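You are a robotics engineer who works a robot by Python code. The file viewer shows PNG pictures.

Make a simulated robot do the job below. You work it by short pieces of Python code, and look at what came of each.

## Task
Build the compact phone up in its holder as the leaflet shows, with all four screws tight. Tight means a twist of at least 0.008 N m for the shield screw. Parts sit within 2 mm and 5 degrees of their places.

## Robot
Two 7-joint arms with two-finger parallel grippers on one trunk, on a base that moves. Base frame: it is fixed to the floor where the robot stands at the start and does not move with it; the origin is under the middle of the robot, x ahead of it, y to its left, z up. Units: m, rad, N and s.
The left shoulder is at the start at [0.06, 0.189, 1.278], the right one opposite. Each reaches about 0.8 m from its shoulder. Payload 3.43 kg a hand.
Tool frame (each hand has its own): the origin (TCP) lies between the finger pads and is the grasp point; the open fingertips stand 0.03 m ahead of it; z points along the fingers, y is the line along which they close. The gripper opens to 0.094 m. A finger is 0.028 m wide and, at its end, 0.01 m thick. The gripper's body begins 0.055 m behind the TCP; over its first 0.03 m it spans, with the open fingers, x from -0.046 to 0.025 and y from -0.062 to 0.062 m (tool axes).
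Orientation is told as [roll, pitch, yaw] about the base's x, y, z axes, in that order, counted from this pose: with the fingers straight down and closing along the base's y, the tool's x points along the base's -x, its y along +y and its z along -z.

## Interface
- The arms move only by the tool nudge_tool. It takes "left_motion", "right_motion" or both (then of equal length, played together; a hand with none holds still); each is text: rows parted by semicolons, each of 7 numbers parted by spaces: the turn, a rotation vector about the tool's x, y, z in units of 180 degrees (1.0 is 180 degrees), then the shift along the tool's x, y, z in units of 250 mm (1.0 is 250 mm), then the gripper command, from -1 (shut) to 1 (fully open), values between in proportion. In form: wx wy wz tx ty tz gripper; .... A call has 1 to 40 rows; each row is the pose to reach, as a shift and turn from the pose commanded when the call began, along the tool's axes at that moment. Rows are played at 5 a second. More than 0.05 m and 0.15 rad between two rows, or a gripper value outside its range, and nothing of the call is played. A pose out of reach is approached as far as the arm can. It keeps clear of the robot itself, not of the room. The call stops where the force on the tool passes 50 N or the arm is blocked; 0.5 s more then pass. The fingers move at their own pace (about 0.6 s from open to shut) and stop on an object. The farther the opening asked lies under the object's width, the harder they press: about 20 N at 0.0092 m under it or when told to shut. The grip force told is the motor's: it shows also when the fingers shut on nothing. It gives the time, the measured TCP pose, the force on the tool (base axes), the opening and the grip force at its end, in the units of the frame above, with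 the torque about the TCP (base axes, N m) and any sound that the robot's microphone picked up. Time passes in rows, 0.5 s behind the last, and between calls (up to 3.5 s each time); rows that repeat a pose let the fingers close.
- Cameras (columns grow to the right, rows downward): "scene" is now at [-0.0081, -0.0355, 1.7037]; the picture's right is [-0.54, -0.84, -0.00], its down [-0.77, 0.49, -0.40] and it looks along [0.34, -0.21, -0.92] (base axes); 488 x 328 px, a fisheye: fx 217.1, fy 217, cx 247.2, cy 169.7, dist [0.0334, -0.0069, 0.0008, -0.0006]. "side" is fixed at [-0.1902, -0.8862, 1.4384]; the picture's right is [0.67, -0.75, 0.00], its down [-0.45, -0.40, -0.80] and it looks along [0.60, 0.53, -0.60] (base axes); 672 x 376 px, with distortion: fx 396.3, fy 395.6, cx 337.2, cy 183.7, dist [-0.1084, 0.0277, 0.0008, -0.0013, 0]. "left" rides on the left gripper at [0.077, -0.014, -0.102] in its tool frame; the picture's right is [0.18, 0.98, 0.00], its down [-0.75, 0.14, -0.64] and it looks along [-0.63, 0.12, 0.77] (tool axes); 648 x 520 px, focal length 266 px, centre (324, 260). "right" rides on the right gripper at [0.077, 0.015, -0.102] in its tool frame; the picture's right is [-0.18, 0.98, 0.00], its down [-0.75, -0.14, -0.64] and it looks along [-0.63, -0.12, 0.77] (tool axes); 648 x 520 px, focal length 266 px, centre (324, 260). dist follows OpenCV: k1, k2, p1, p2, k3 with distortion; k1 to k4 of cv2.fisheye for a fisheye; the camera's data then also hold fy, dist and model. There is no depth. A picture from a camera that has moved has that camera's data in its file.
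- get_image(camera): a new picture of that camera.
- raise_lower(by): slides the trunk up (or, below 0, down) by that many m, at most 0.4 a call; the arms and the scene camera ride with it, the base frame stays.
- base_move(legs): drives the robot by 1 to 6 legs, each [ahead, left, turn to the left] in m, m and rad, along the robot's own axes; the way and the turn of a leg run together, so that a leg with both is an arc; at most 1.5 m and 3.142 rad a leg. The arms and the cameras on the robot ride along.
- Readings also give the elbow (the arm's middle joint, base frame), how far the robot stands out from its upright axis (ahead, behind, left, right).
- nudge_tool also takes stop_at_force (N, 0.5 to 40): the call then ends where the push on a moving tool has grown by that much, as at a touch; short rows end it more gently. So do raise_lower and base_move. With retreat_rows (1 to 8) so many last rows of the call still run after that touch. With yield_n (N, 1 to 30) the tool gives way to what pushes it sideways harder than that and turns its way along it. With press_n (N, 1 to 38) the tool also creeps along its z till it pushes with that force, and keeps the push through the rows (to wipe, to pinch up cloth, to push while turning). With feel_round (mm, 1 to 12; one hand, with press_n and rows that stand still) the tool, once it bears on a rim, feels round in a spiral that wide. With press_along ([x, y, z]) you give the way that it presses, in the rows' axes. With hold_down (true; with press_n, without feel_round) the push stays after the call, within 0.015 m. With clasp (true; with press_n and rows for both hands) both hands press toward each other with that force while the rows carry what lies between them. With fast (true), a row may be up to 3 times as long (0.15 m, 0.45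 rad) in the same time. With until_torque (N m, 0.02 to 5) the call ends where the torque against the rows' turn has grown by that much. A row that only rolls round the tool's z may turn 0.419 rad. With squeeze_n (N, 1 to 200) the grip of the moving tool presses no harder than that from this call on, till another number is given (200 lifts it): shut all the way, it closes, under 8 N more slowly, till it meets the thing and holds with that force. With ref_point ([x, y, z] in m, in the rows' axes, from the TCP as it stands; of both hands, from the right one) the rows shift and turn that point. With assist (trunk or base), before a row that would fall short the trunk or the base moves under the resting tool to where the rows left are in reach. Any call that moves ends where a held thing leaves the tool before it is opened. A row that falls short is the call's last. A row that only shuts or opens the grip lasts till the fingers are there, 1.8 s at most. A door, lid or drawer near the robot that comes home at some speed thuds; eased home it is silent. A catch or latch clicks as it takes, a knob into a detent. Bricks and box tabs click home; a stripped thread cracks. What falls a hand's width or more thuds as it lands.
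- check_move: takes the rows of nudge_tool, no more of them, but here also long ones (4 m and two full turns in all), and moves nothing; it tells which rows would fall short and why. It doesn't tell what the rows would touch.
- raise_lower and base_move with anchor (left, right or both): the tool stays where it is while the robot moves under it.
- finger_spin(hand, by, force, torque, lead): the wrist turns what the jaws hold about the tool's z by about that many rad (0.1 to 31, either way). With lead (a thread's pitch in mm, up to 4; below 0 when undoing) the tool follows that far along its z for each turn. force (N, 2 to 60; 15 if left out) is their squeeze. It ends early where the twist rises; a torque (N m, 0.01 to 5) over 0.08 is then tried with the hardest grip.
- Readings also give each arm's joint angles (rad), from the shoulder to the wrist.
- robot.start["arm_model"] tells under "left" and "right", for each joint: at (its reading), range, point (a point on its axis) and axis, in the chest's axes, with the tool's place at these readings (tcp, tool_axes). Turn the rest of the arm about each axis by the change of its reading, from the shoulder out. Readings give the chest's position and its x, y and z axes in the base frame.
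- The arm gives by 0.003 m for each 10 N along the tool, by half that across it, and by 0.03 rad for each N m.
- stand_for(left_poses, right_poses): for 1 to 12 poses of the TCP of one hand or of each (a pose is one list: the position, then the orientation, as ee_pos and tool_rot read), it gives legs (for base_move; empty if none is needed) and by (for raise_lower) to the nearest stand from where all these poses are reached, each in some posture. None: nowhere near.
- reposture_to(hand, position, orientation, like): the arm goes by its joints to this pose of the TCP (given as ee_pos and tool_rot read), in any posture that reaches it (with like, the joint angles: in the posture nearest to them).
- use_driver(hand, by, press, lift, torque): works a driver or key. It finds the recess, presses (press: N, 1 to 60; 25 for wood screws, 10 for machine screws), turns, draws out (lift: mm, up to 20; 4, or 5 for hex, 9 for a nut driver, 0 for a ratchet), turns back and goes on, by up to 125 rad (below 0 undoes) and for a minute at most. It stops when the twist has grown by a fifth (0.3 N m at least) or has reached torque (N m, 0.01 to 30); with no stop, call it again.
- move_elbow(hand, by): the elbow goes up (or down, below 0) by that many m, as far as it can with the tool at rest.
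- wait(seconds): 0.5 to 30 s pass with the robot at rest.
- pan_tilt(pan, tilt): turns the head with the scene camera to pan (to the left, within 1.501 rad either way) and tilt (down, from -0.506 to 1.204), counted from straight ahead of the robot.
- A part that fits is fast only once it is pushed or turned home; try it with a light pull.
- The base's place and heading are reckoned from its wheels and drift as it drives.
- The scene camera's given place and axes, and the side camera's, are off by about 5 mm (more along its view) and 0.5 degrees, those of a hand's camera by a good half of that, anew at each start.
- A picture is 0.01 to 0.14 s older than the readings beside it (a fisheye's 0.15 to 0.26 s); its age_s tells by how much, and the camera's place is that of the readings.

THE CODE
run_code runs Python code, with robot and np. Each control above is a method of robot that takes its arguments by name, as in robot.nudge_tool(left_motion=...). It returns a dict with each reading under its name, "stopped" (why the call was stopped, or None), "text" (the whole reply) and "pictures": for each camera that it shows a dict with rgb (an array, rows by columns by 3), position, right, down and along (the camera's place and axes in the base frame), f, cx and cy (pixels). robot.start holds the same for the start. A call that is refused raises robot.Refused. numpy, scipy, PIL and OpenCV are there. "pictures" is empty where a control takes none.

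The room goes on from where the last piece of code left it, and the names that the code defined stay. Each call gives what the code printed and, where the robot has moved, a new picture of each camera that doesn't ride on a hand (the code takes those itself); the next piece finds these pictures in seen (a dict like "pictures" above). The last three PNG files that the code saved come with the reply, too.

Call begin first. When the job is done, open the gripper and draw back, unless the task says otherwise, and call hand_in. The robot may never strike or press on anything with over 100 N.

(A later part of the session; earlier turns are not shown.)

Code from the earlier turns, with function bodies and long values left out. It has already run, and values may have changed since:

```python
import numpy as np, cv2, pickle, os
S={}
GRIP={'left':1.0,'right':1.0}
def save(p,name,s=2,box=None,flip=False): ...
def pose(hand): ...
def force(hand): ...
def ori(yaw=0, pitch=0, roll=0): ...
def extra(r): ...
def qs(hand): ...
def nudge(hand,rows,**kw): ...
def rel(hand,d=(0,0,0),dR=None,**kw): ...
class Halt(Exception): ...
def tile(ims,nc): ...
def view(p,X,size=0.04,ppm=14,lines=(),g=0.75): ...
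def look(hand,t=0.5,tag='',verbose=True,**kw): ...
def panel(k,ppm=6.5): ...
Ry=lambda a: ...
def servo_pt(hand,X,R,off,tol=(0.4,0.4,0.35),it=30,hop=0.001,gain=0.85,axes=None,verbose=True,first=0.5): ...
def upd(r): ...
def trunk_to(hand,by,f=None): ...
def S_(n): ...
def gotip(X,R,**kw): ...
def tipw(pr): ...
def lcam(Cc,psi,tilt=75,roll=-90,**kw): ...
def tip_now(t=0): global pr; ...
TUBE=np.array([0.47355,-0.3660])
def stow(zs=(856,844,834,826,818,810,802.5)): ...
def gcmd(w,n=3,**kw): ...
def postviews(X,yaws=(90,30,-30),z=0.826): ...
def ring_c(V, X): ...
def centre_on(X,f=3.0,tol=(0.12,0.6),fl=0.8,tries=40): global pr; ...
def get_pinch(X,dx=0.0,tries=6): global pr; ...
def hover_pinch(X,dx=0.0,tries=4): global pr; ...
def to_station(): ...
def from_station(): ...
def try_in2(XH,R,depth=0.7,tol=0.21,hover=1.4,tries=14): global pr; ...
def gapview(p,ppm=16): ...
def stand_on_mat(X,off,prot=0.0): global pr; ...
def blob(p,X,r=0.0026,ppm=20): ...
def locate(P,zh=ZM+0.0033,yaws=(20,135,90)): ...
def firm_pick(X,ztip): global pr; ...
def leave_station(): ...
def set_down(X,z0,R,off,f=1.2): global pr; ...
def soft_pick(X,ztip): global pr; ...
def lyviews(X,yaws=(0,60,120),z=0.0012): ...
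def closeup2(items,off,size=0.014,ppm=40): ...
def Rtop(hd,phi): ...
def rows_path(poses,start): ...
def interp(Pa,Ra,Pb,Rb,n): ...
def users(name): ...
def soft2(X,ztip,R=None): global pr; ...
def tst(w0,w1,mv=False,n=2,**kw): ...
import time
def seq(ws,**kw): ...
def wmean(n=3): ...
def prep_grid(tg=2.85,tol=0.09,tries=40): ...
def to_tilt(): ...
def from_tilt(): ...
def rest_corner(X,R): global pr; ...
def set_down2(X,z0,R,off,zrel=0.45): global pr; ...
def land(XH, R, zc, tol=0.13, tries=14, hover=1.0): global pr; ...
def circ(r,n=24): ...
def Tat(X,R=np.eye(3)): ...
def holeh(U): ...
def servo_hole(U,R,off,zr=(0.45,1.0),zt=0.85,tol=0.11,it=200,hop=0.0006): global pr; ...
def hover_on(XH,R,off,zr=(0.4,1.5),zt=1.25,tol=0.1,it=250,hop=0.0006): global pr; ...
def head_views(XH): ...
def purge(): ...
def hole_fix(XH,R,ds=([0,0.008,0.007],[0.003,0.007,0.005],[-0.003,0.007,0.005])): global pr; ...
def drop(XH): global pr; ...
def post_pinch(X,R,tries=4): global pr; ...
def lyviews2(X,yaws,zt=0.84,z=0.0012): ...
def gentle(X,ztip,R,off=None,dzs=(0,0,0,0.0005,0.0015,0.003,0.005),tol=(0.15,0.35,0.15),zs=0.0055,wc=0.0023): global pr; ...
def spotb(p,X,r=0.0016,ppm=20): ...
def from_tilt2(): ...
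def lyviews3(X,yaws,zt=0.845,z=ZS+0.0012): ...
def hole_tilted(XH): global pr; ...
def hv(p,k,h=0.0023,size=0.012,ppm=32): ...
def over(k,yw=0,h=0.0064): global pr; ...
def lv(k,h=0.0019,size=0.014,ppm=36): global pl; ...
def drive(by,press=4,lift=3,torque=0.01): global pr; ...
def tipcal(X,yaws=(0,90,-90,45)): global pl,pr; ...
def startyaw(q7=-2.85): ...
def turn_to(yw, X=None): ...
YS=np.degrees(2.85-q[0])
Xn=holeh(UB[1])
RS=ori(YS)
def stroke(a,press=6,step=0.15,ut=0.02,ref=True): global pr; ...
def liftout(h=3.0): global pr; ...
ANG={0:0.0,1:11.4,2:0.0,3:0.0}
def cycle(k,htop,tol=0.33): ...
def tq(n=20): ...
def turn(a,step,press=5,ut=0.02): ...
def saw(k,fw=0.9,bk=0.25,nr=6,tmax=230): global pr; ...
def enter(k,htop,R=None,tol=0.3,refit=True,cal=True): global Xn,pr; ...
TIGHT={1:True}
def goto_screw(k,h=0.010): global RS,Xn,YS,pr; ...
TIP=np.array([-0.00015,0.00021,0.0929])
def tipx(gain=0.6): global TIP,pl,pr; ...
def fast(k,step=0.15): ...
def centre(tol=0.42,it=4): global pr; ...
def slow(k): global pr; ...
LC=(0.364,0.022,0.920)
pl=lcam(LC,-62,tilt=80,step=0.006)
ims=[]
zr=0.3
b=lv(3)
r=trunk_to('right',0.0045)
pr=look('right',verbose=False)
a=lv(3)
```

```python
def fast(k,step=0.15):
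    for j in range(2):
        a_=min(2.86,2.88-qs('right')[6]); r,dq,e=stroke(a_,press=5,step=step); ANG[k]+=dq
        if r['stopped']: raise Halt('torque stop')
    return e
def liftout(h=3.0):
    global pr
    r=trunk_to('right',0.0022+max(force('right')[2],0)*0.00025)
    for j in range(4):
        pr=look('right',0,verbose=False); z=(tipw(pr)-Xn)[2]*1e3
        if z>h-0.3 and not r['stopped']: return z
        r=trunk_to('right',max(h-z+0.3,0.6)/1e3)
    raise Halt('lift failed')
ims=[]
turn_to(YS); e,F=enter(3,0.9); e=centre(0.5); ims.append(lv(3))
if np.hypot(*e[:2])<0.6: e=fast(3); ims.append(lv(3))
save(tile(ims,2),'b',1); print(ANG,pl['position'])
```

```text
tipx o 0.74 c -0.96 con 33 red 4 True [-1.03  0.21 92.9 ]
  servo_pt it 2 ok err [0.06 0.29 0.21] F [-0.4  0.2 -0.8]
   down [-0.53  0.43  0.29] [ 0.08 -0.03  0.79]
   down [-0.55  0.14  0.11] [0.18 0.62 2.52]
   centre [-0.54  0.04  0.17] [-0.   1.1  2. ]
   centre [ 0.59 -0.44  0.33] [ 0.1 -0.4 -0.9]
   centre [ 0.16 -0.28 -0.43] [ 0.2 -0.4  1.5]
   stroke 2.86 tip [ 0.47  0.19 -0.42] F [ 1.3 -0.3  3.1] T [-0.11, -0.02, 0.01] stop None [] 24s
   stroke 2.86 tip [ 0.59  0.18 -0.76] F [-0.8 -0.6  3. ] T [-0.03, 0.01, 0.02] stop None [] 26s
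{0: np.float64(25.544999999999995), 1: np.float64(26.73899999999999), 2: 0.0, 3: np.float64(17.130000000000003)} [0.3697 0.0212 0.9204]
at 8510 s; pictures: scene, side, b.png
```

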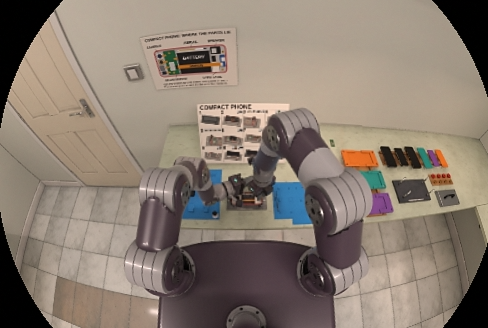

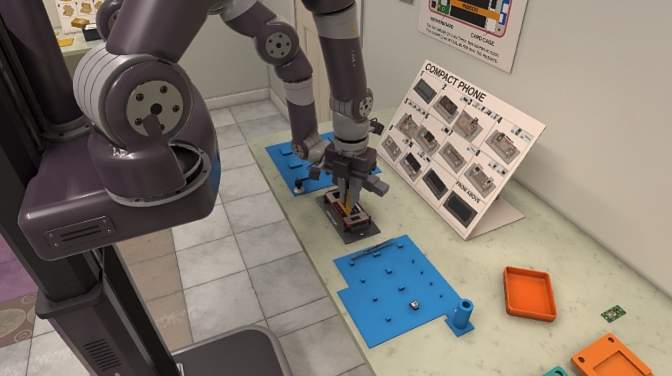

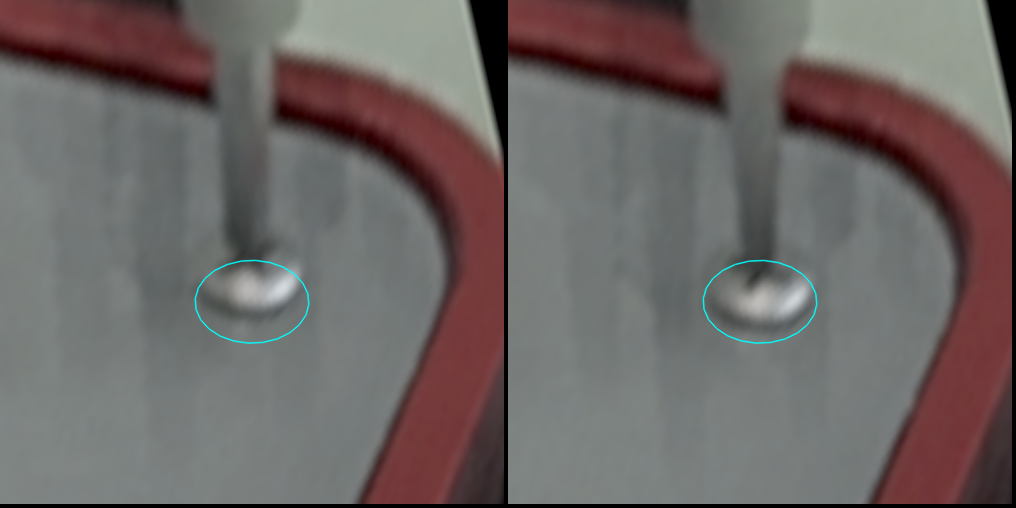

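```python
purge(); TIP=TIP-np.array([0,0,0.0008])
e,F=cycle(3,0.9,tol=0.3); e=centre(0.5); ims=[lv(3)]
if np.hypot(*e[:2])<0.6: print(slow(3)); ims.append(lv(3))
save(tile(ims,2),'b',1); print(ANG)
```

```text
tipx o 0.58 c -0.97 con 18 red 14 False [-1.03  0.21 92.1 ]
  servo_pt it 8 ok err [-0.08 -0.12  0.06] F [0.1 0.5 0. ]
   down [0.04 0.28 0.55] [0.11 0.32 1.87]
   entered 59s q7 -2.864
  slow 1.93 ang 19.06 tip [0.1  0.37 0.63] F [-0.3  0.4  5.1] []
  slow 1.92 ang 20.97 tip [-1.09  0.18  0.2 ] F [ 0.7 -0.2  4.7] []
  slow 1.89 ang 22.87 tip [0.26 0.9  0.07] F [ 0.2 -0.1  5.6] []
end of wrist
{0: np.float64(25.544999999999995), 1: np.float64(26.73899999999999), 2: 0.0, 3: np.float64(22.867000000000004)}
at 8555 s; pictures: scene, side, b.png
```

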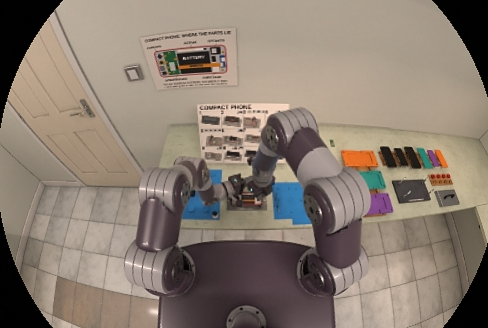

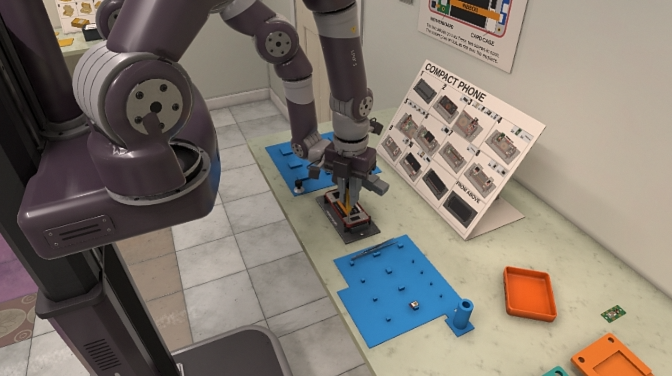

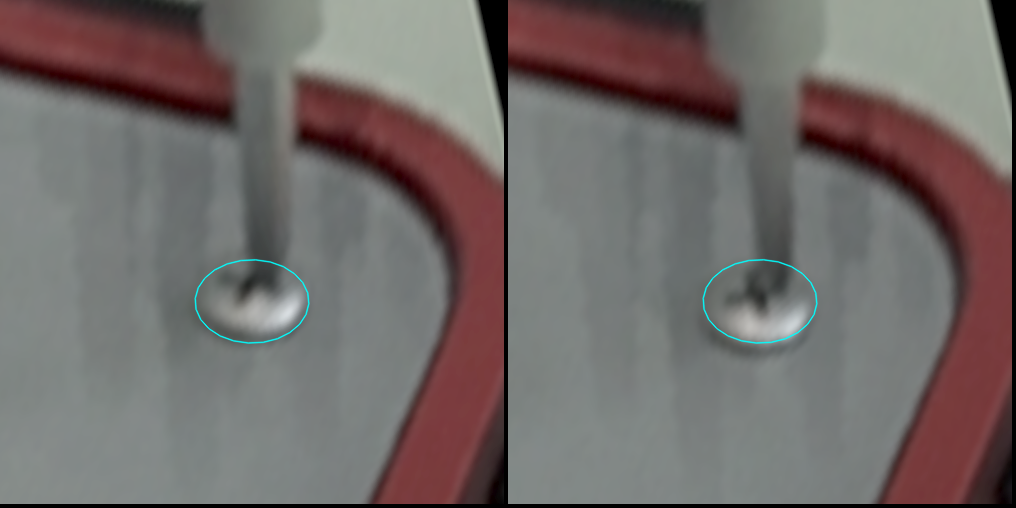

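```python
TIP[0]=-0.0014
e,F=cycle(3,0.7,tol=0.3); e=centre(0.45); ims=[lv(3)]
if np.hypot(*e[:2])<0.6: print(slow(3)); ims.append(lv(3))
save(tile(ims,2),'b',1); print(ANG)
```

```text
tipx o 0.29 c -0.97 con 27 red 5 True [-1.58  0.21 92.1 ]
  servo_pt it 10 ok err [ 0.02 -0.12 -0.69] F [ 0.4  0.1 -1.1]
   down [ 0.09  0.14 -0.04] [-0.19 -0.3   2.86]
   entered 61s q7 -2.85
  slow 1.91 ang 24.77 tip [ 0.2   0.24 -0.21] F [0.3 0.3 7.7] []
  >> stopped in row 10 (right hand): the torque grew by the amount asked; the commanded pose is now the measured one
  slow 0.51 ang 25.28 tip [-0.61  0.18 -0.31] F [-0.  -0.2  0.5] []
  >> stopped in row 3 (right hand): the torque grew by the amount asked; the commanded pose is now the measured one
  slow 0.07 ang 25.35 tip [-0.31  0.56 -0.24] F [ 0.6 -0.9  0.4] []
tight
{0: np.float64(25.544999999999995), 1: np.float64(26.73899999999999), 2: 0.0, 3: np.float64(25.352000000000004)}
at 8588 s; pictures: scene, side, b.png
```

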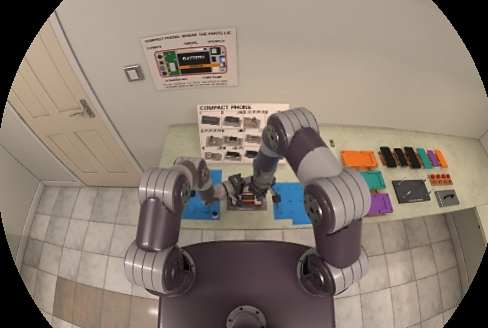

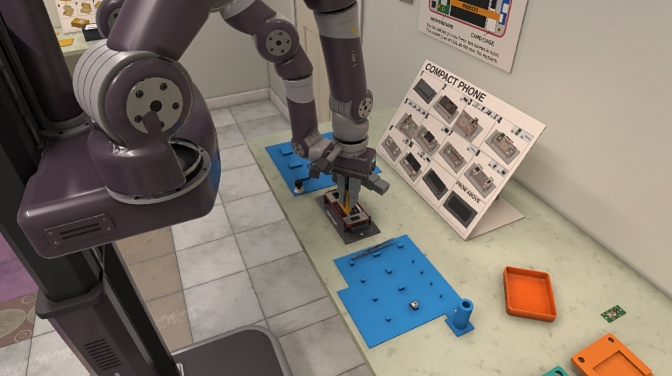

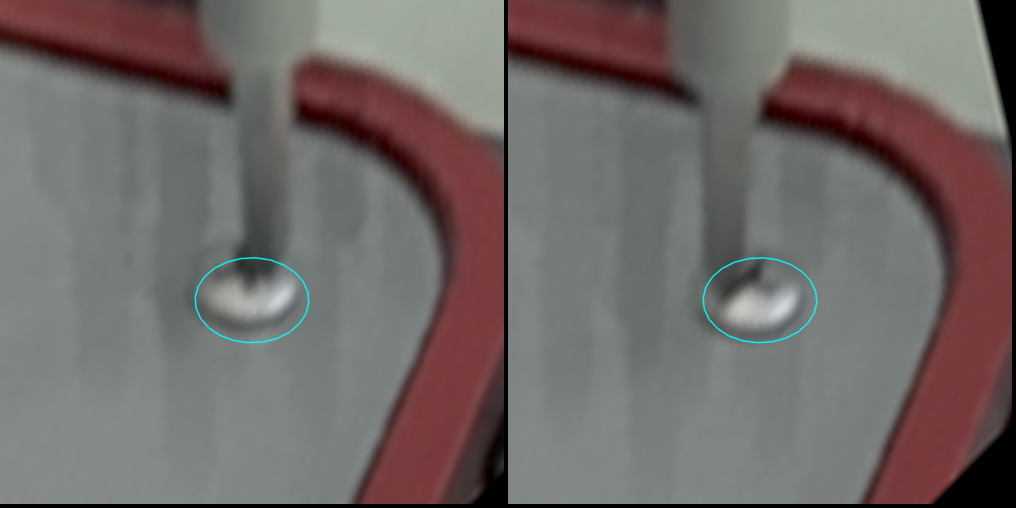

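```python
print(liftout(3.0)); rel('right',[0,0,0.008],quiet=True); print(tip_now()); a=lv(3)
goto_screw(2,h=0.011)
pl=lcam(LC,-62,tilt=80,step=0.006)
AWAY=np.array([-0.004,0.006,0])
gotip(Xn+AWAY+[0,0,0.004],RS,quiet=True,step=0.003); pr=look('right',verbose=False); tipx(0.8); b=lv(2,size=0.028,ppm=18)
gotip(Xn+[0,0,0.0052],RS,quiet=True,step=0.003)
e,F=enter(2,2.1,cal=False); e=centre(0.45); c_=lv(2)
save(tile([a,b,c_],2),'b',1)
```

```text
3.409866985600085
[395.3593 -57.5187 842.734 ]
182.2005788516018 [-0.326  0.757  0.614  1.426  0.009  0.34  -2.869]
[-0.0802  0.8481  6.5664]
   tipx o 0.87 c -0.82 con 52 red -1 True [-2.43  0.21 92.1 ]
  servo_pt it 2 ok err [-0.29 -0.09 -0.35] F [-0.  -0.2  0. ]
   down [ 0.37 -0.05  0.89] [ 0.19 -0.28 -0.01]
   down [ 0.36 -0.09  0.94] [-0.1  -0.42  0.38]
   down [ 0.37 -0.07  0.58] [ 0.09 -0.35  1.87]
at 8606 s; pictures: scene, side, b.png
```

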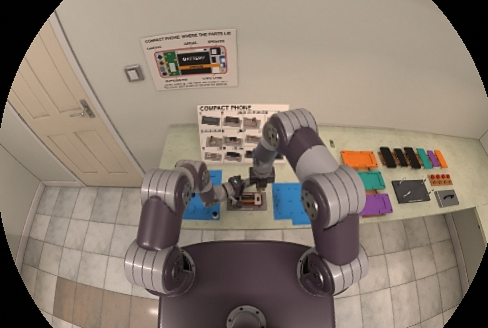

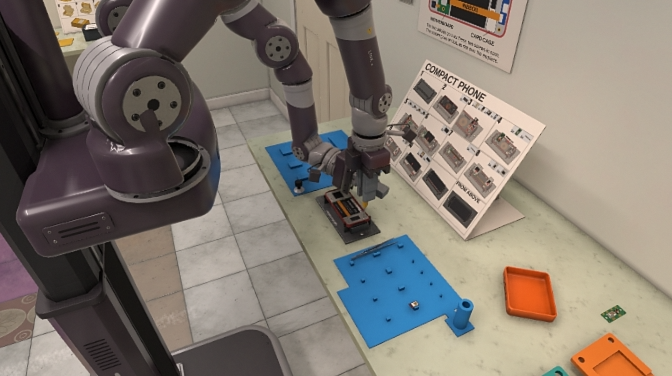

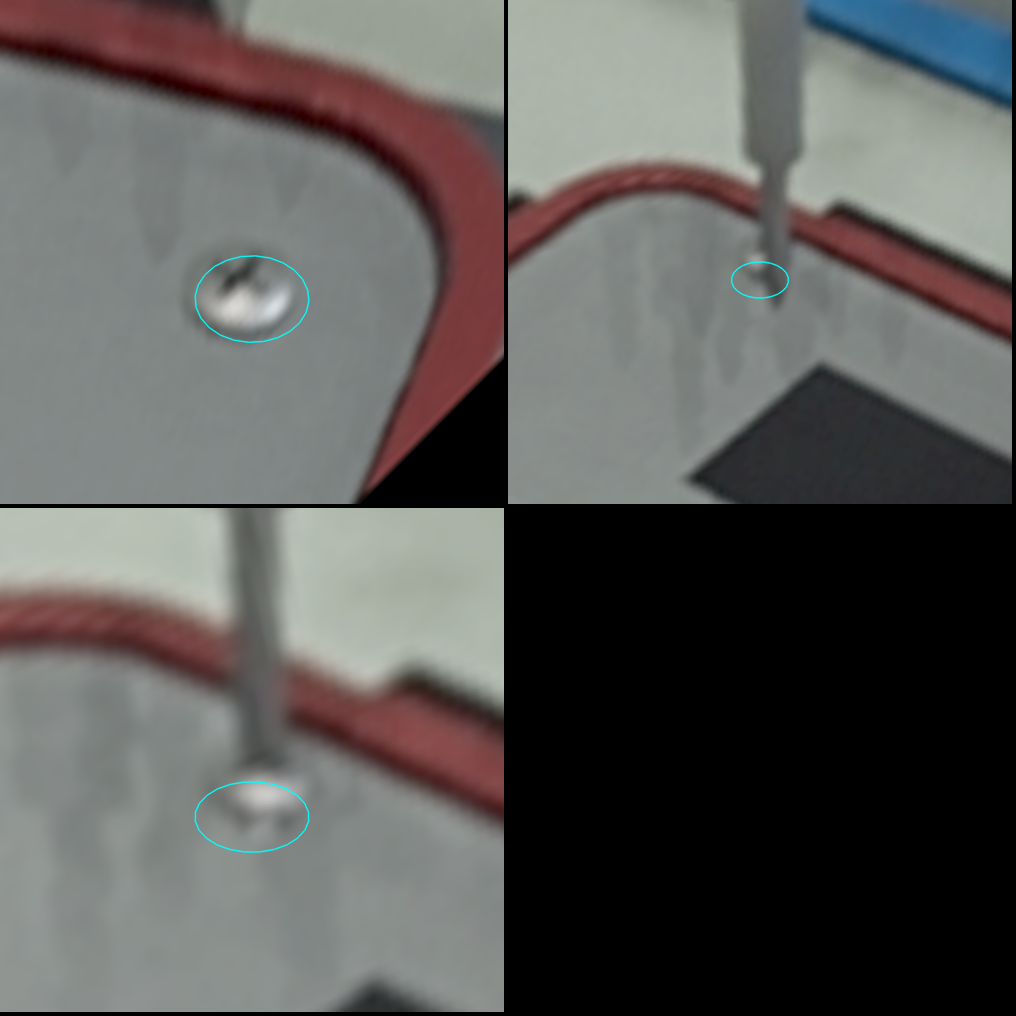

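```python
def fast(k,step=0.15):
    for j in range(2):
        a_=min(2.86,2.88-qs('right')[6]); r,dq,e=stroke(a_,press=4,step=step); ANG[k]+=dq
        if r['stopped']: raise Halt('torque stop')
    return e
AWAY=np.array([-0.008,0.005,0])
def cycle2(k,htop):
    global pr
    t_=time.time(); liftout(htop+1.3); turn_to(YS); gotip(Xn+AWAY+[0,0,(htop+1.6)/1e3],RS,quiet=True,step=0.003); pr=look('right',verbose=False); tipx(0.8)
    gotip(Xn+[0,0,(htop+2.3)/1e3],RS,quiet=True,step=0.003); e,F=enter(k,htop,cal=False,tol=0.33); e=centre(0.5); print('   entered %.0fs'%(time.time()-t_)); return e
ims=[c_]; e=fast(2); ims.append(lv(2))
e=cycle2(2,1.4); ims.append(lv(2))
if np.hypot(*e[:2])<0.6: e=fast(2); ims.append(lv(2))
save(tile(ims,2),'b',1); print(ANG)
```

```text
stroke 2.86 tip [-0.44 -0.69  0.32] F [-0.7  0.4  3. ] T [0.01, 0.06, -0.02] stop None [] 24s
   stroke 2.83 tip [0.22 0.1  0.34] F [-0.1  0.1  2.7] T [0.01, -0.04, 0.04] stop None [] 23s
   tipx o 0.27 c -0.84 con 47 red -1 True [-2.68  0.21 92.1 ]
  servo_pt it 7 ok err [-0.19 -0.03  0.34] F [-0.2  0.1 -0.7]
   down [0.01 0.11 0.79] [-0.51 -0.41  2.9 ]
   entered 56s
   stroke 2.87 tip [-0.38 -0.38  0.78] F [0.7 0.1 3.2] T [-0.01, 0.0, 0.0] stop None [] 26s
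   stroke 2.86 tip [ 0.14  0.11 -0.03] F [ 0.2 -0.2  2.4] T [-0.06, -0.02, 0.02] stop None [] 24s
{0: np.float64(25.544999999999995), 1: np.float64(26.73899999999999), 2: np.float64(11.421999999999999), 3: np.float64(25.352000000000004)}
at 8643 s; pictures: scene, side, b.png
```

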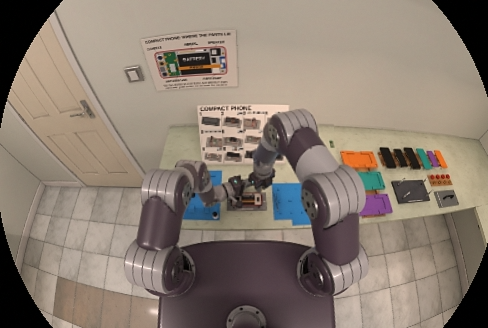

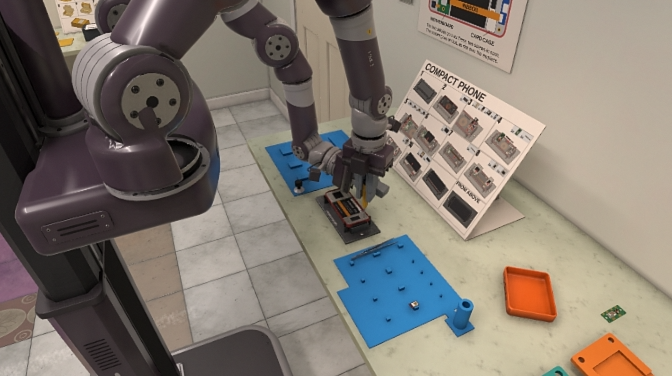

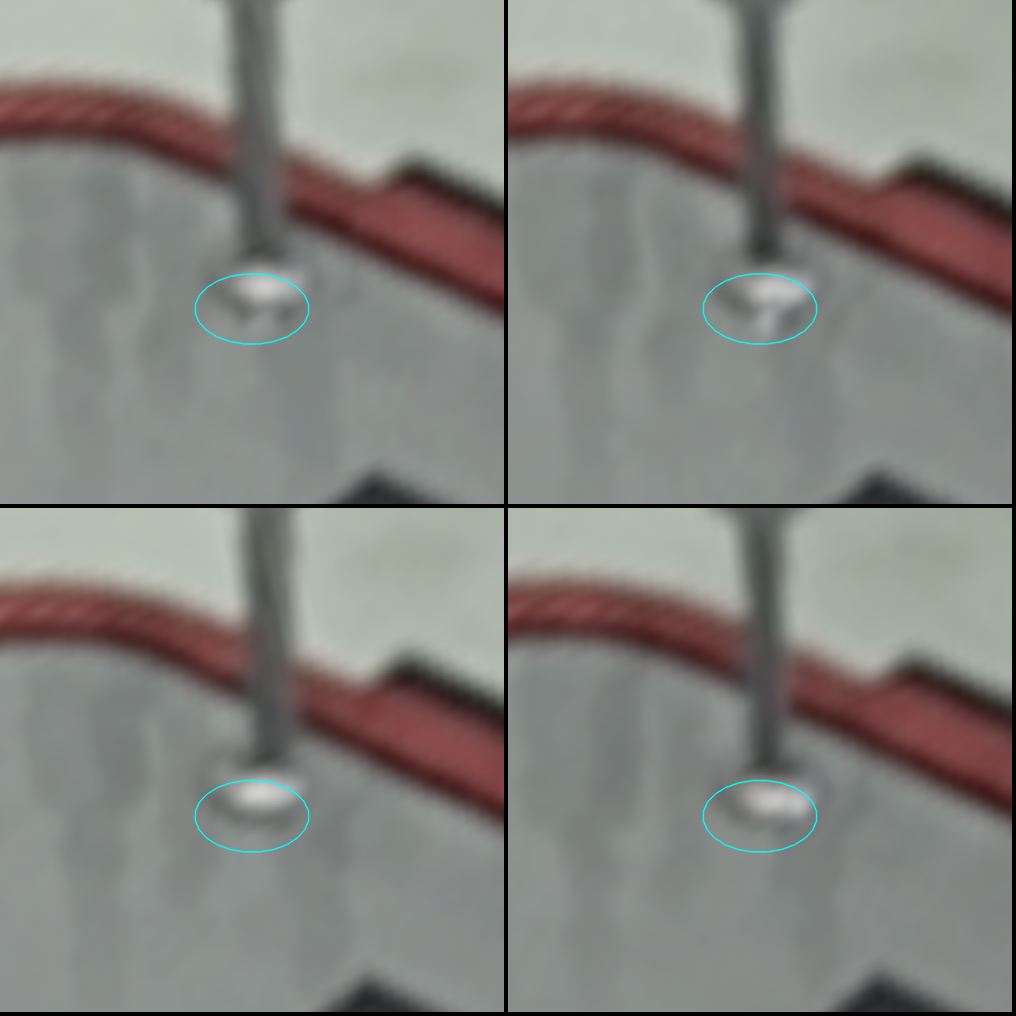

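```python
purge(); print(ANG, qs('right'), force('right'))
e=cycle2(2,1.0); ims=[lv(2)]
if np.hypot(*e[:2])<0.6: e=fast(2); ims.append(lv(2))
save(tile(ims,2),'b',1); print(ANG,pl['position'])
```

```text
{0: np.float64(25.544999999999995), 1: np.float64(26.73899999999999), 2: np.float64(11.421999999999999), 3: np.float64(25.352000000000004)} [-0.328  0.787  0.616  1.405  0.     0.328  2.866] [ 0.2115 -0.2351  2.4   ]
   tipx o 0.14 c -0.83 con 49 red -2 True [-2.82  0.21 92.1 ]
  servo_pt it 2 ok err [-0.28 -0.13 -0.18] F [-0.9  0.5 -0.6]
   down [ 0.09 -0.01  0.06] [-0.56 -0.36  0.09]
   down [ 0.04  0.05 -0.19] [-0.13 -0.31  1.48]
   entered 54s
   stroke 2.85 tip [-0.35 -0.35 -0.3 ] F [0.5 1.  1.5] T [0.0, -0.04, 0.02] stop None [] 25s
   stroke 2.88 tip [-0.08 -0.07 -0.4 ] F [ 1.3 -0.7  3.4] T [-0.04, -0.05, -0.06] stop None [] 28s
{0: np.float64(25.544999999999995), 1: np.float64(26.73899999999999), 2: np.float64(17.147), 3: np.float64(25.352000000000004)} [0.3702 0.0218 0.9175]
at 8670 s; pictures: scene, side, b.png
```

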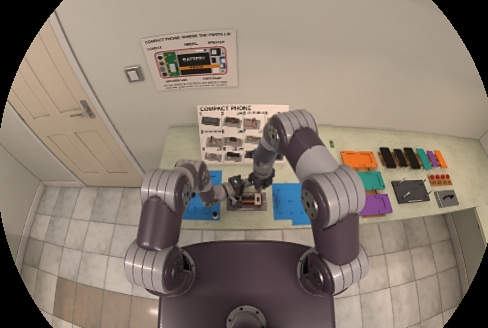

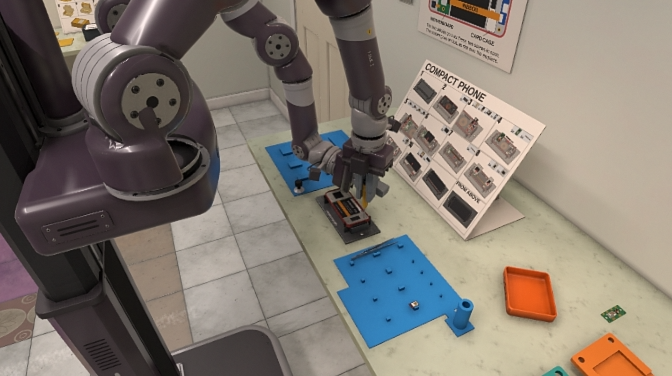

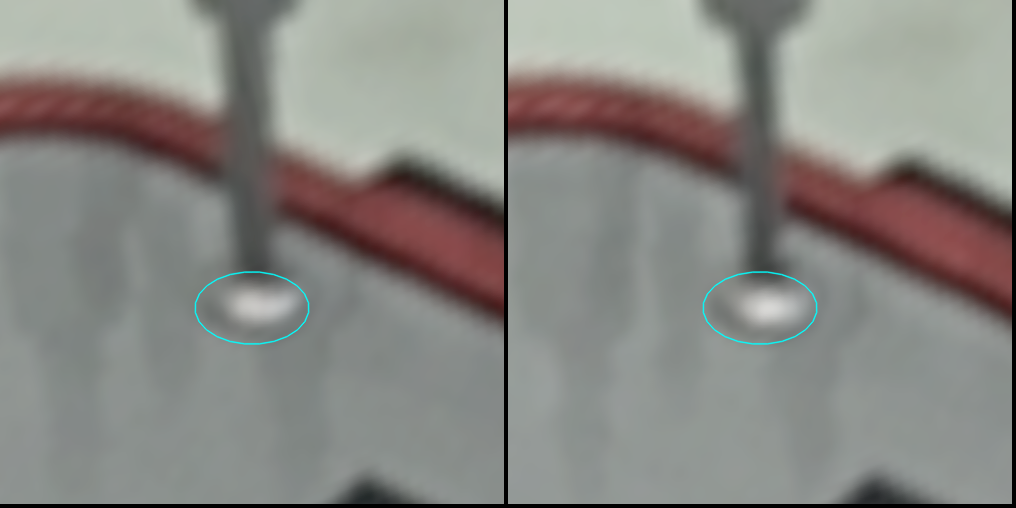

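```python
e=cycle2(2,0.6); ims=[lv(2)]
if np.hypot(*e[:2])<0.6: print(slow(2)); ims.append(lv(2))
save(tile(ims,2),'b',1); print(ANG, pl['position'])
```

```text
tipx o -0.14 c -0.84 con 53 red -2 True [-2.69  0.21 92.1 ]
  servo_pt it 3 ok err [ 0.26  0.26 -0.02] F [-0.3 -1.   0.3]
   down [0.36 0.62 0.19] [-0.06 -0.2   0.52]
   down [0.4  0.65 0.16] [ 0.09 -0.69  2.36]
   centre [-0.18  0.4   0.1 ] [ 1.2 -0.2  0.3]
   entered 62s
  slow 1.88 ang 19.03 tip [-0.06 -0.01 -0.79] F [-0.2 -1.2  5.7] []
  slow 1.90 ang 20.93 tip [-0.22  0.34 -1.08] F [ 0.4 -0.8  5.9] []
  slow 1.91 ang 22.84 tip [ 0.27  0.32 -1.06] F [ 0.9 -0.   5.2] []
end of wrist
{0: np.float64(25.544999999999995), 1: np.float64(26.73899999999999), 2: np.float64(22.837999999999997), 3: np.float64(25.352000000000004)} [0.3704 0.0222 0.918 ]
at 8715 s; pictures: scene, side, b.png
```

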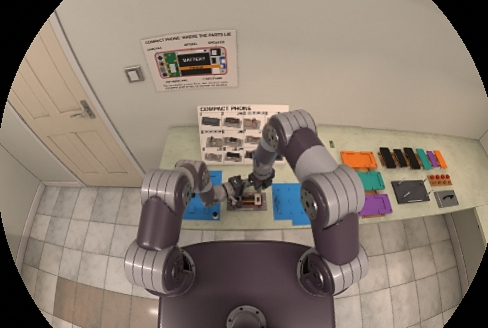

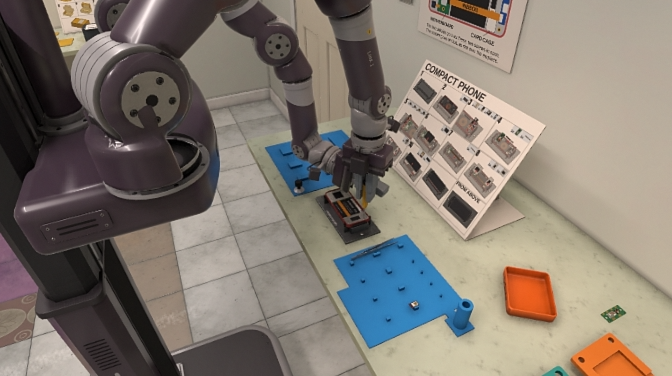

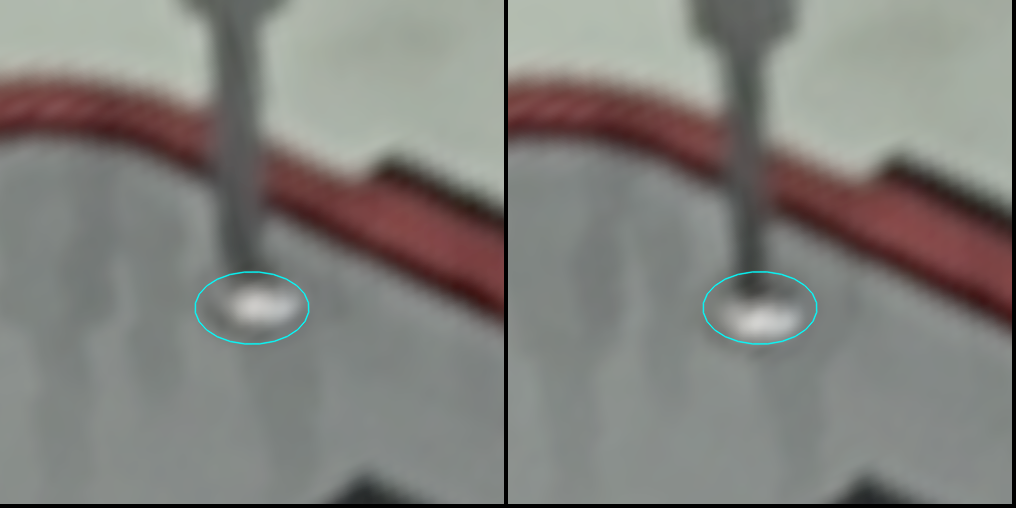

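```python
e=cycle2(2,0.1); ims=[lv(2)]
if np.hypot(*e[:2])<0.6: print(slow(2)); ims.append(lv(2))
save(tile(ims,2),'b',1); print(ANG, TIGHT)
```

```text
tipx o 0.08 c -0.84 con 47 red -2 True [-2.77  0.21 92.1 ]
  servo_pt it 4 ok err [-0.07  0.3   0.25] F [-0.5 -0.2 -0.9]
   down [-0.09 -0.1  -0.71] [ 0.45 -0.15 -0.09]
   down [-0.03 -0.08 -1.06] [ 0.43 -0.12  1.73]
   entered 51s
  slow 1.90 ang 24.74 tip [-1.16 -1.61 -1.62] F [-0.4 -0.6  6.8] []
off
{0: np.float64(25.544999999999995), 1: np.float64(26.73899999999999), 2: np.float64(24.737), 3: np.float64(25.352000000000004)} {1: True, 0: True, 3: True}
at 8741 s; pictures: scene, side, b.png
```

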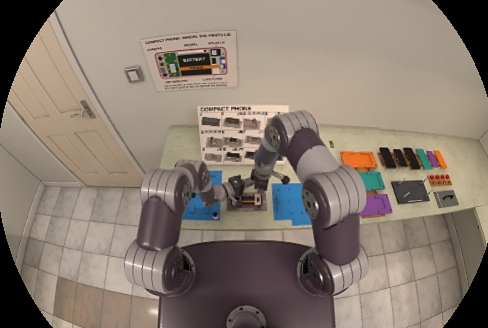

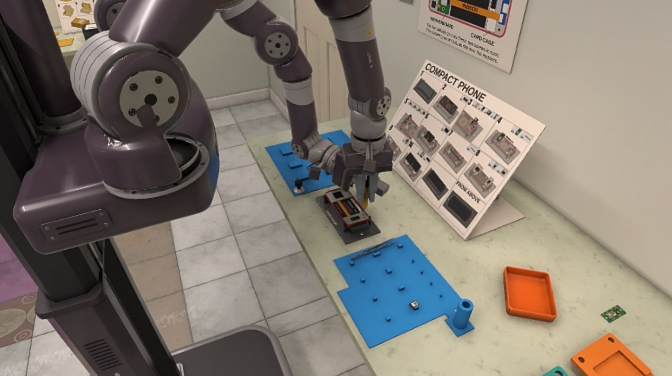

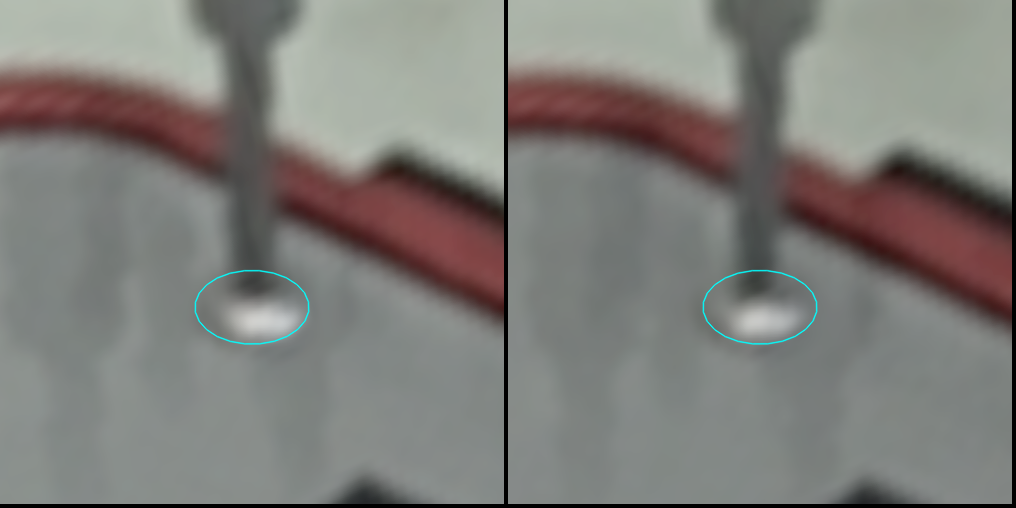

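```python
r=robot.wait(seconds=2); upd(r)
print(slow(2)); ims=[ims[1],lv(2)]
save(tile(ims,2),'b',1); print(ANG, TIGHT)
```

```text
>> stopped in row 9 (right hand): the torque grew by the amount asked; the commanded pose is now the measured one
  slow 0.38 ang 25.12 tip [ 0.05 -0.54 -1.19] F [ 0.6  0.1 -0.1] []
  >> stopped in row 4 (right hand): the torque grew by the amount asked; the commanded pose is now the measured one
  slow 0.10 ang 25.22 tip [ 0.67 -0.15 -0.99] F [ 0.  -0.3  1. ] []
tight
{0: np.float64(25.544999999999995), 1: np.float64(26.73899999999999), 2: np.float64(25.224), 3: np.float64(25.352000000000004)} {1: True, 0: True, 3: True, 2: True}
at 8749 s; pictures: scene, side, b.png
```

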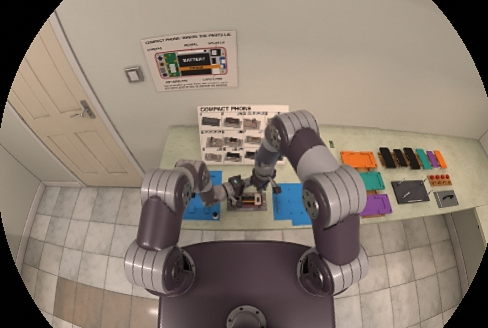

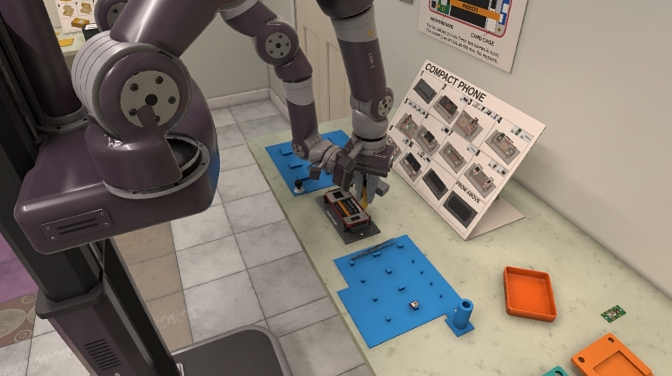

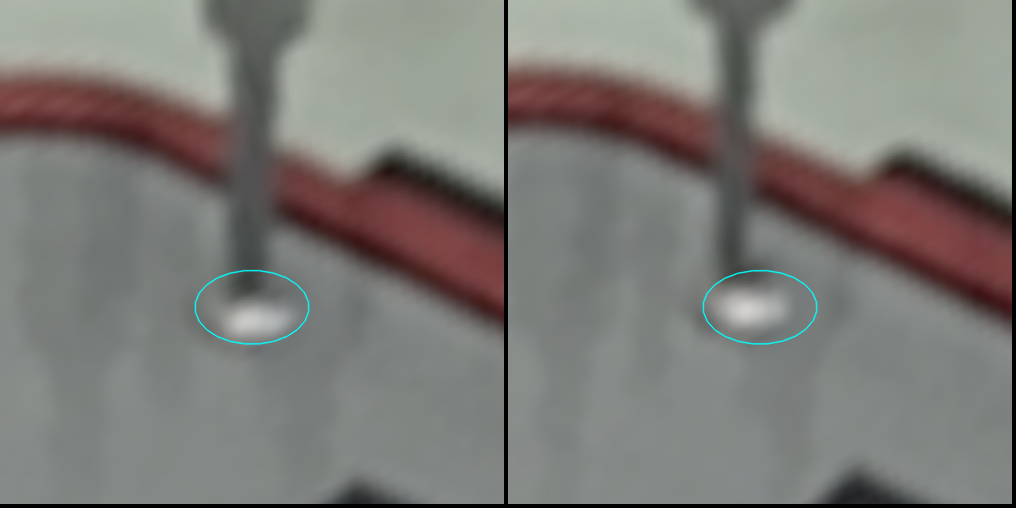

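```python
print(liftout(2.5)); rel('right',[0,0,0.012],quiet=True); rel('right',[0,0,0.035],quiet=True); print(tip_now(0.5))
TIP=np.array([-0.00277,0.00021,0.09135])
pr=look('right',0,verbose=False); ims=[lv(2),lv(3)]
RD=ori(48.6)@Ry(1.7); print(RD@TIP)
turn_to(48.6)
gotip(np.r_[0.45,-0.20,0.895],RD,quiet=True); print(tip_now(0))
gotip(np.r_[TUBE,0.885],RD,quiet=True); print(tip_now(0.5))
pr=servo_pt('right',np.r_[TUBE,0.868],RD,TIP,tol=(0.6,0.6,1.0),it=8)
ims.append(view(pr,np.r_[TUBE,0.863],0.04,12.6,lines=[(Tat(np.r_[TUBE,0.863]),circ(0.00725),(0,255,255))],g=0.7))
save(tile(ims,2),'b',1)
```

```text
3.131336262078954
[435.5095 -63.5022 882.594 ]
[-0.0001  0.0002 -0.0914]
[ 447.4937 -200.5286  894.1766]
[ 474.4718 -364.1577  884.848 ]
  servo_pt it 2 ok err [-0.45  0.49 -0.14] F [-0.5 -0.4  0.3]
at 8759 s; pictures: scene, side, b.png
```

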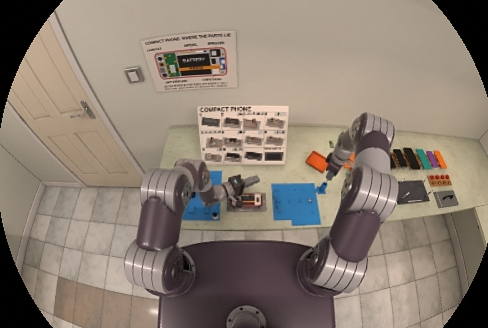

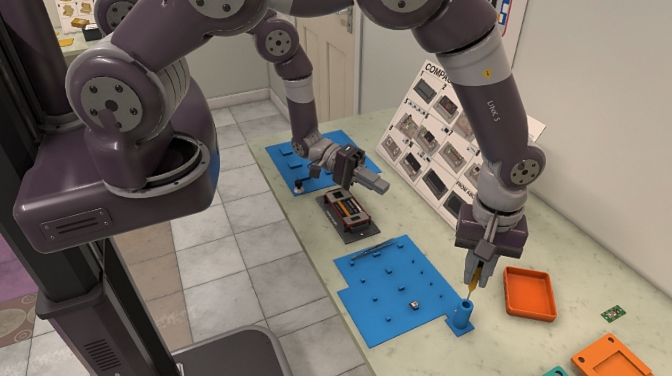

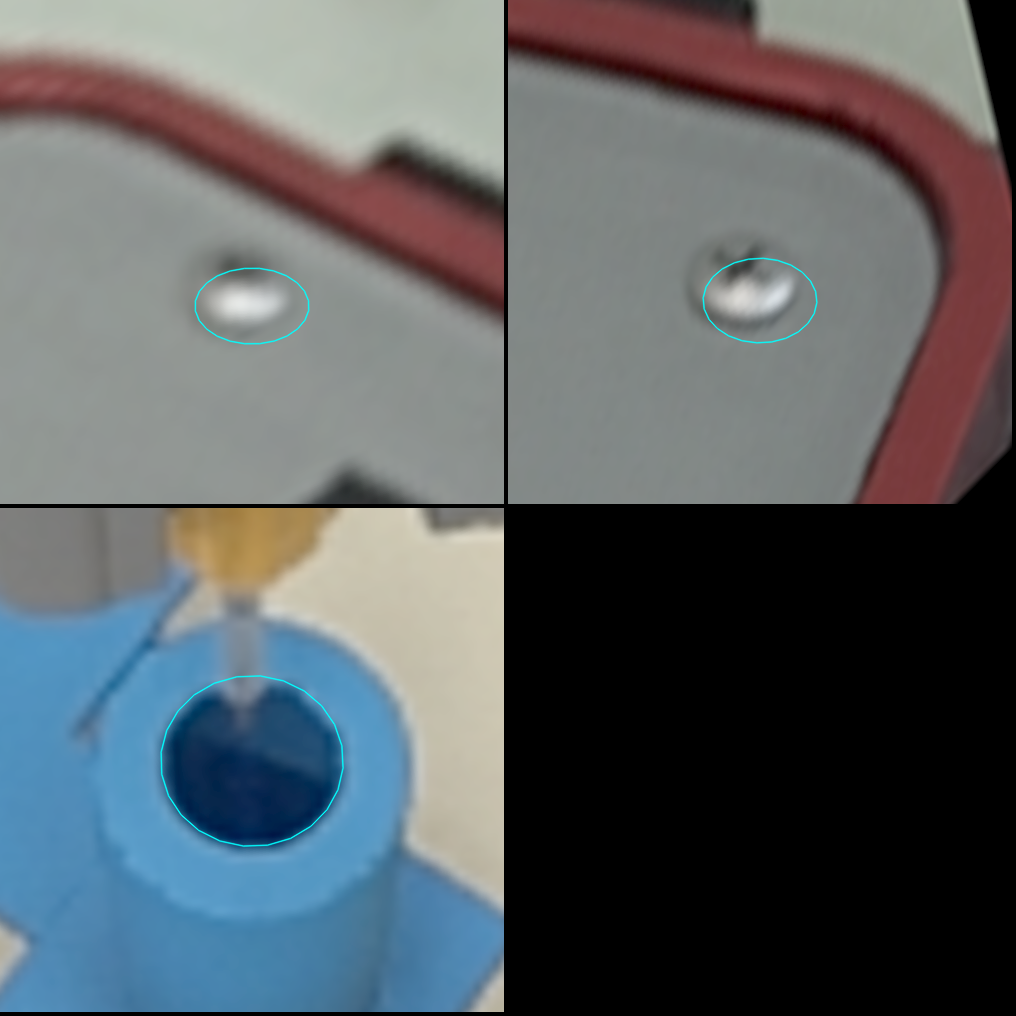

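```python
x,F=stow(); print(x,F,pose('right')[0])
```

```text
856 [  0.14   0.42 855.78] [ 0.3 -0.  -0.2] False
844 [  1.13   0.47 844.9 ] [-0.  -0.3 -0.6] False
834 [ -0.09   0.44 833.51] [ 0.3  0.2 -0.4] False
826 [ -0.35  -0.54 825.46] [-0.3  0.2 -0. ] False
818 [ -0.27  -0.15 818.19] [ 0.1 -0.  -0.6] False
810 [  0.54   0.25 809.37] [-0.3  0.1 -0.2] False
right p [ 0.4743 -0.366   0.8955] ypr [48.36 -1.72 -0.06] F [-0.9 -0.7  0.9] w 0.0127 gf 19.8 stop stopped in row 6 (right hand): the force on the tool changed
802.5 [  0.     0.54 803.23] [ 0.2 -0.7  1. ] True
[ 473.5515 -365.4626  803.2342] [ 0.2207 -0.6565  0.96  ] [ 0.4743 -0.366   0.8955]
at 8779 s; pictures: scene, side
```

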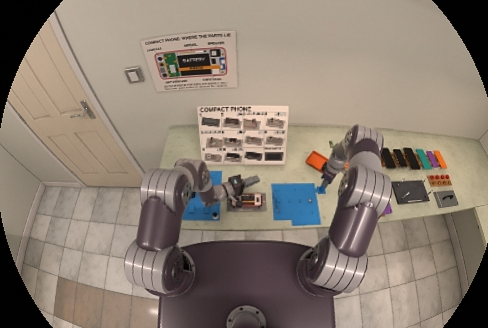

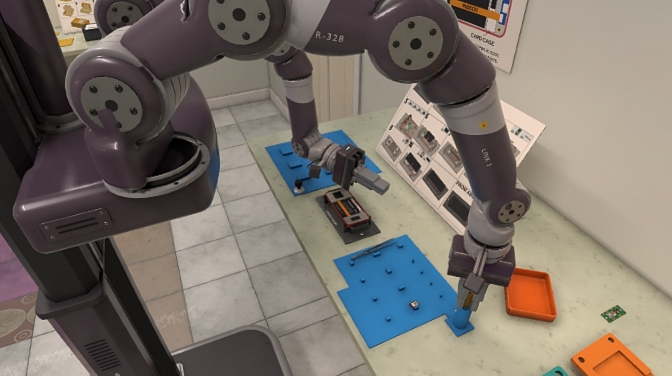

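```python
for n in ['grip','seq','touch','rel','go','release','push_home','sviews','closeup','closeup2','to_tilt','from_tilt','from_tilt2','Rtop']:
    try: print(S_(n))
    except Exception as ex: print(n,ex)
r=nudge('right',[np.r_[0,0,0,0,0,0,gcmd(0.032)]]*4); print(S['right_gripper_width'],force('right'),extra(r))
save(tile([panel(10),panel(11)],2),'b',1)
```

```text
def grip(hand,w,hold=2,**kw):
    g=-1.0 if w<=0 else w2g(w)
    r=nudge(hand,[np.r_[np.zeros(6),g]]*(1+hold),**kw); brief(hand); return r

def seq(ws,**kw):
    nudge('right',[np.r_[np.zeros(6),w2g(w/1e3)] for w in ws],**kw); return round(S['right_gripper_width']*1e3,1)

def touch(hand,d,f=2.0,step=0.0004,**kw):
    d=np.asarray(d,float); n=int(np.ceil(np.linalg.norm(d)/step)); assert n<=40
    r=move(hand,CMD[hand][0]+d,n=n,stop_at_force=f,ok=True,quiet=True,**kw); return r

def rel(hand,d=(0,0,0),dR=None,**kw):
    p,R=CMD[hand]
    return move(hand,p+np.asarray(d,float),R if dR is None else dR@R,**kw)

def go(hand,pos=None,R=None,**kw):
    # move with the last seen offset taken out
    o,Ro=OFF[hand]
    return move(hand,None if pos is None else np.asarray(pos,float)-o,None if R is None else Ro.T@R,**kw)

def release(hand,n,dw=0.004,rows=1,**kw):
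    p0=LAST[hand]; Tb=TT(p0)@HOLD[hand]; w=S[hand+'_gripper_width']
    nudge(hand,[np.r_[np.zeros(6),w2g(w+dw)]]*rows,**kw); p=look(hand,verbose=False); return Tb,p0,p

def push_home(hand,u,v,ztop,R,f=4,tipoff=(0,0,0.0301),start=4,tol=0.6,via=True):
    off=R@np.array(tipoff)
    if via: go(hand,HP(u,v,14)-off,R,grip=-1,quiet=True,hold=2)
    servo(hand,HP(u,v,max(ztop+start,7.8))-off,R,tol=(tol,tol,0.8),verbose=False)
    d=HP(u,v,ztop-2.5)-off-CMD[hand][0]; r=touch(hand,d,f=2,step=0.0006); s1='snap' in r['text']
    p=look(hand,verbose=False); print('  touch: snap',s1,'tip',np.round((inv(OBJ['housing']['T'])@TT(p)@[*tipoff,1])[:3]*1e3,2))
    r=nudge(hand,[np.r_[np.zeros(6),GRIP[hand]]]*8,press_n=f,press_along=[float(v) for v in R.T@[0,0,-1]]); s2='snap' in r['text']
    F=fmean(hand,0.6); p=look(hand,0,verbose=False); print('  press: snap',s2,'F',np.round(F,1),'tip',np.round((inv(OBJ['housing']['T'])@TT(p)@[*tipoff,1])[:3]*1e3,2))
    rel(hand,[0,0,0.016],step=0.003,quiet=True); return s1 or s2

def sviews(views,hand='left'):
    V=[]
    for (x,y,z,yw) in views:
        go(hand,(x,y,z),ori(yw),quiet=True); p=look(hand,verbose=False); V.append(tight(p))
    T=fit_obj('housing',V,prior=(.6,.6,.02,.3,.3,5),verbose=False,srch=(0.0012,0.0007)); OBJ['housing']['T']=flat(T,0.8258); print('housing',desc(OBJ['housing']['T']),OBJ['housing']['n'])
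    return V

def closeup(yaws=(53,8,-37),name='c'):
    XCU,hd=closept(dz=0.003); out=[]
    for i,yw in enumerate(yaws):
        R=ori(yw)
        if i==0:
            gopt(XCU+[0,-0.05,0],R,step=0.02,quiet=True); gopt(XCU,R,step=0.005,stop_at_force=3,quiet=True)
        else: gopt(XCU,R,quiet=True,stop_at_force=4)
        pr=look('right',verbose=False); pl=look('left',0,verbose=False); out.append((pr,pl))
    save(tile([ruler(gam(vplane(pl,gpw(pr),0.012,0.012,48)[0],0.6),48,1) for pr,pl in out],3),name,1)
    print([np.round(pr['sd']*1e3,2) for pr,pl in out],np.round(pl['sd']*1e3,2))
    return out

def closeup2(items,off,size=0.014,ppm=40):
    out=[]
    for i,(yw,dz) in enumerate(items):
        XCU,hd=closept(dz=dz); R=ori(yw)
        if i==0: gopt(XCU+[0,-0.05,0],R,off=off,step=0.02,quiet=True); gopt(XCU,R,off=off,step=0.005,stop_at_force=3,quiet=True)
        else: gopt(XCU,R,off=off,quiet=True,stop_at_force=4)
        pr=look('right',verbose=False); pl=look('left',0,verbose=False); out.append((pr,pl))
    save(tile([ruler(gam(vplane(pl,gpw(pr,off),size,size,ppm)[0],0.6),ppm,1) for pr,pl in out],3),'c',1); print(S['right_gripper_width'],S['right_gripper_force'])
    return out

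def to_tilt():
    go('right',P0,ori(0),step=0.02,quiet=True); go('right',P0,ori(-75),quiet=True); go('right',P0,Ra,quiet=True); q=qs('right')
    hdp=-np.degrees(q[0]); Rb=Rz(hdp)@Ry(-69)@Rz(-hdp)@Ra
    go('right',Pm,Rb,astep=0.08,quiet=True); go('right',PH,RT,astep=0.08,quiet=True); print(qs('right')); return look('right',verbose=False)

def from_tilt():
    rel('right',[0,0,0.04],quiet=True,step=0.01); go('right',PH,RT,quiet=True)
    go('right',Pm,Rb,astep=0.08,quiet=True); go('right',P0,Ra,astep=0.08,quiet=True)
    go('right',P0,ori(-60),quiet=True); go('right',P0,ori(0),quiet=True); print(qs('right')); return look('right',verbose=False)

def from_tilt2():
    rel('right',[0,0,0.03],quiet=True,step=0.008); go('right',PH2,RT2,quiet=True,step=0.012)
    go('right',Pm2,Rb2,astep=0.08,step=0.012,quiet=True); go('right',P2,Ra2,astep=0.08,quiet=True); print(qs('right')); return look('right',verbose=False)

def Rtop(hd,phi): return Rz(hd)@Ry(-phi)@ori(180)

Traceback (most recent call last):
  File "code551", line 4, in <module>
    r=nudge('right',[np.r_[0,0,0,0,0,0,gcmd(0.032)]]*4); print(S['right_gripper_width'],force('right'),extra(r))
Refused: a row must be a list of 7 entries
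at 8780 s; pictures: scene, side
```

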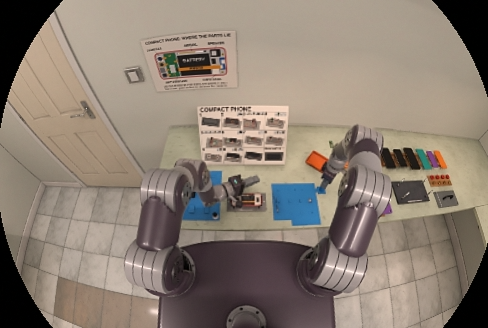

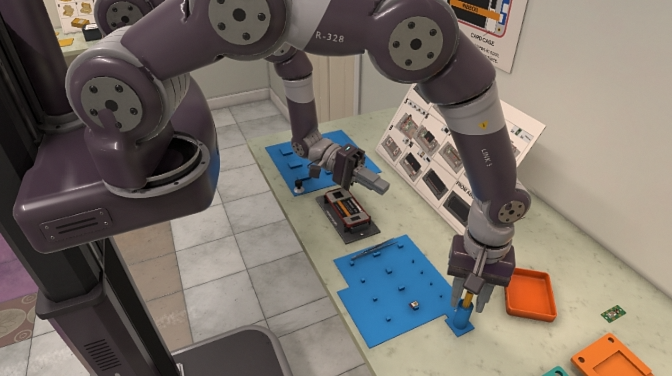

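```python
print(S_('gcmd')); print(S['right_gripper_width'],GRIP,force('right'))
save(tile([panel(10),panel(11)],2),'b',1)
```

```text
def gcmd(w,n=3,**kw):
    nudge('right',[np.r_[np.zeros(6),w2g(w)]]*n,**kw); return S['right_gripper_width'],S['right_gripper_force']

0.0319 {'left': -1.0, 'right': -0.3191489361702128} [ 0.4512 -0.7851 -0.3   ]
at 8780 s; pictures: b.png
```

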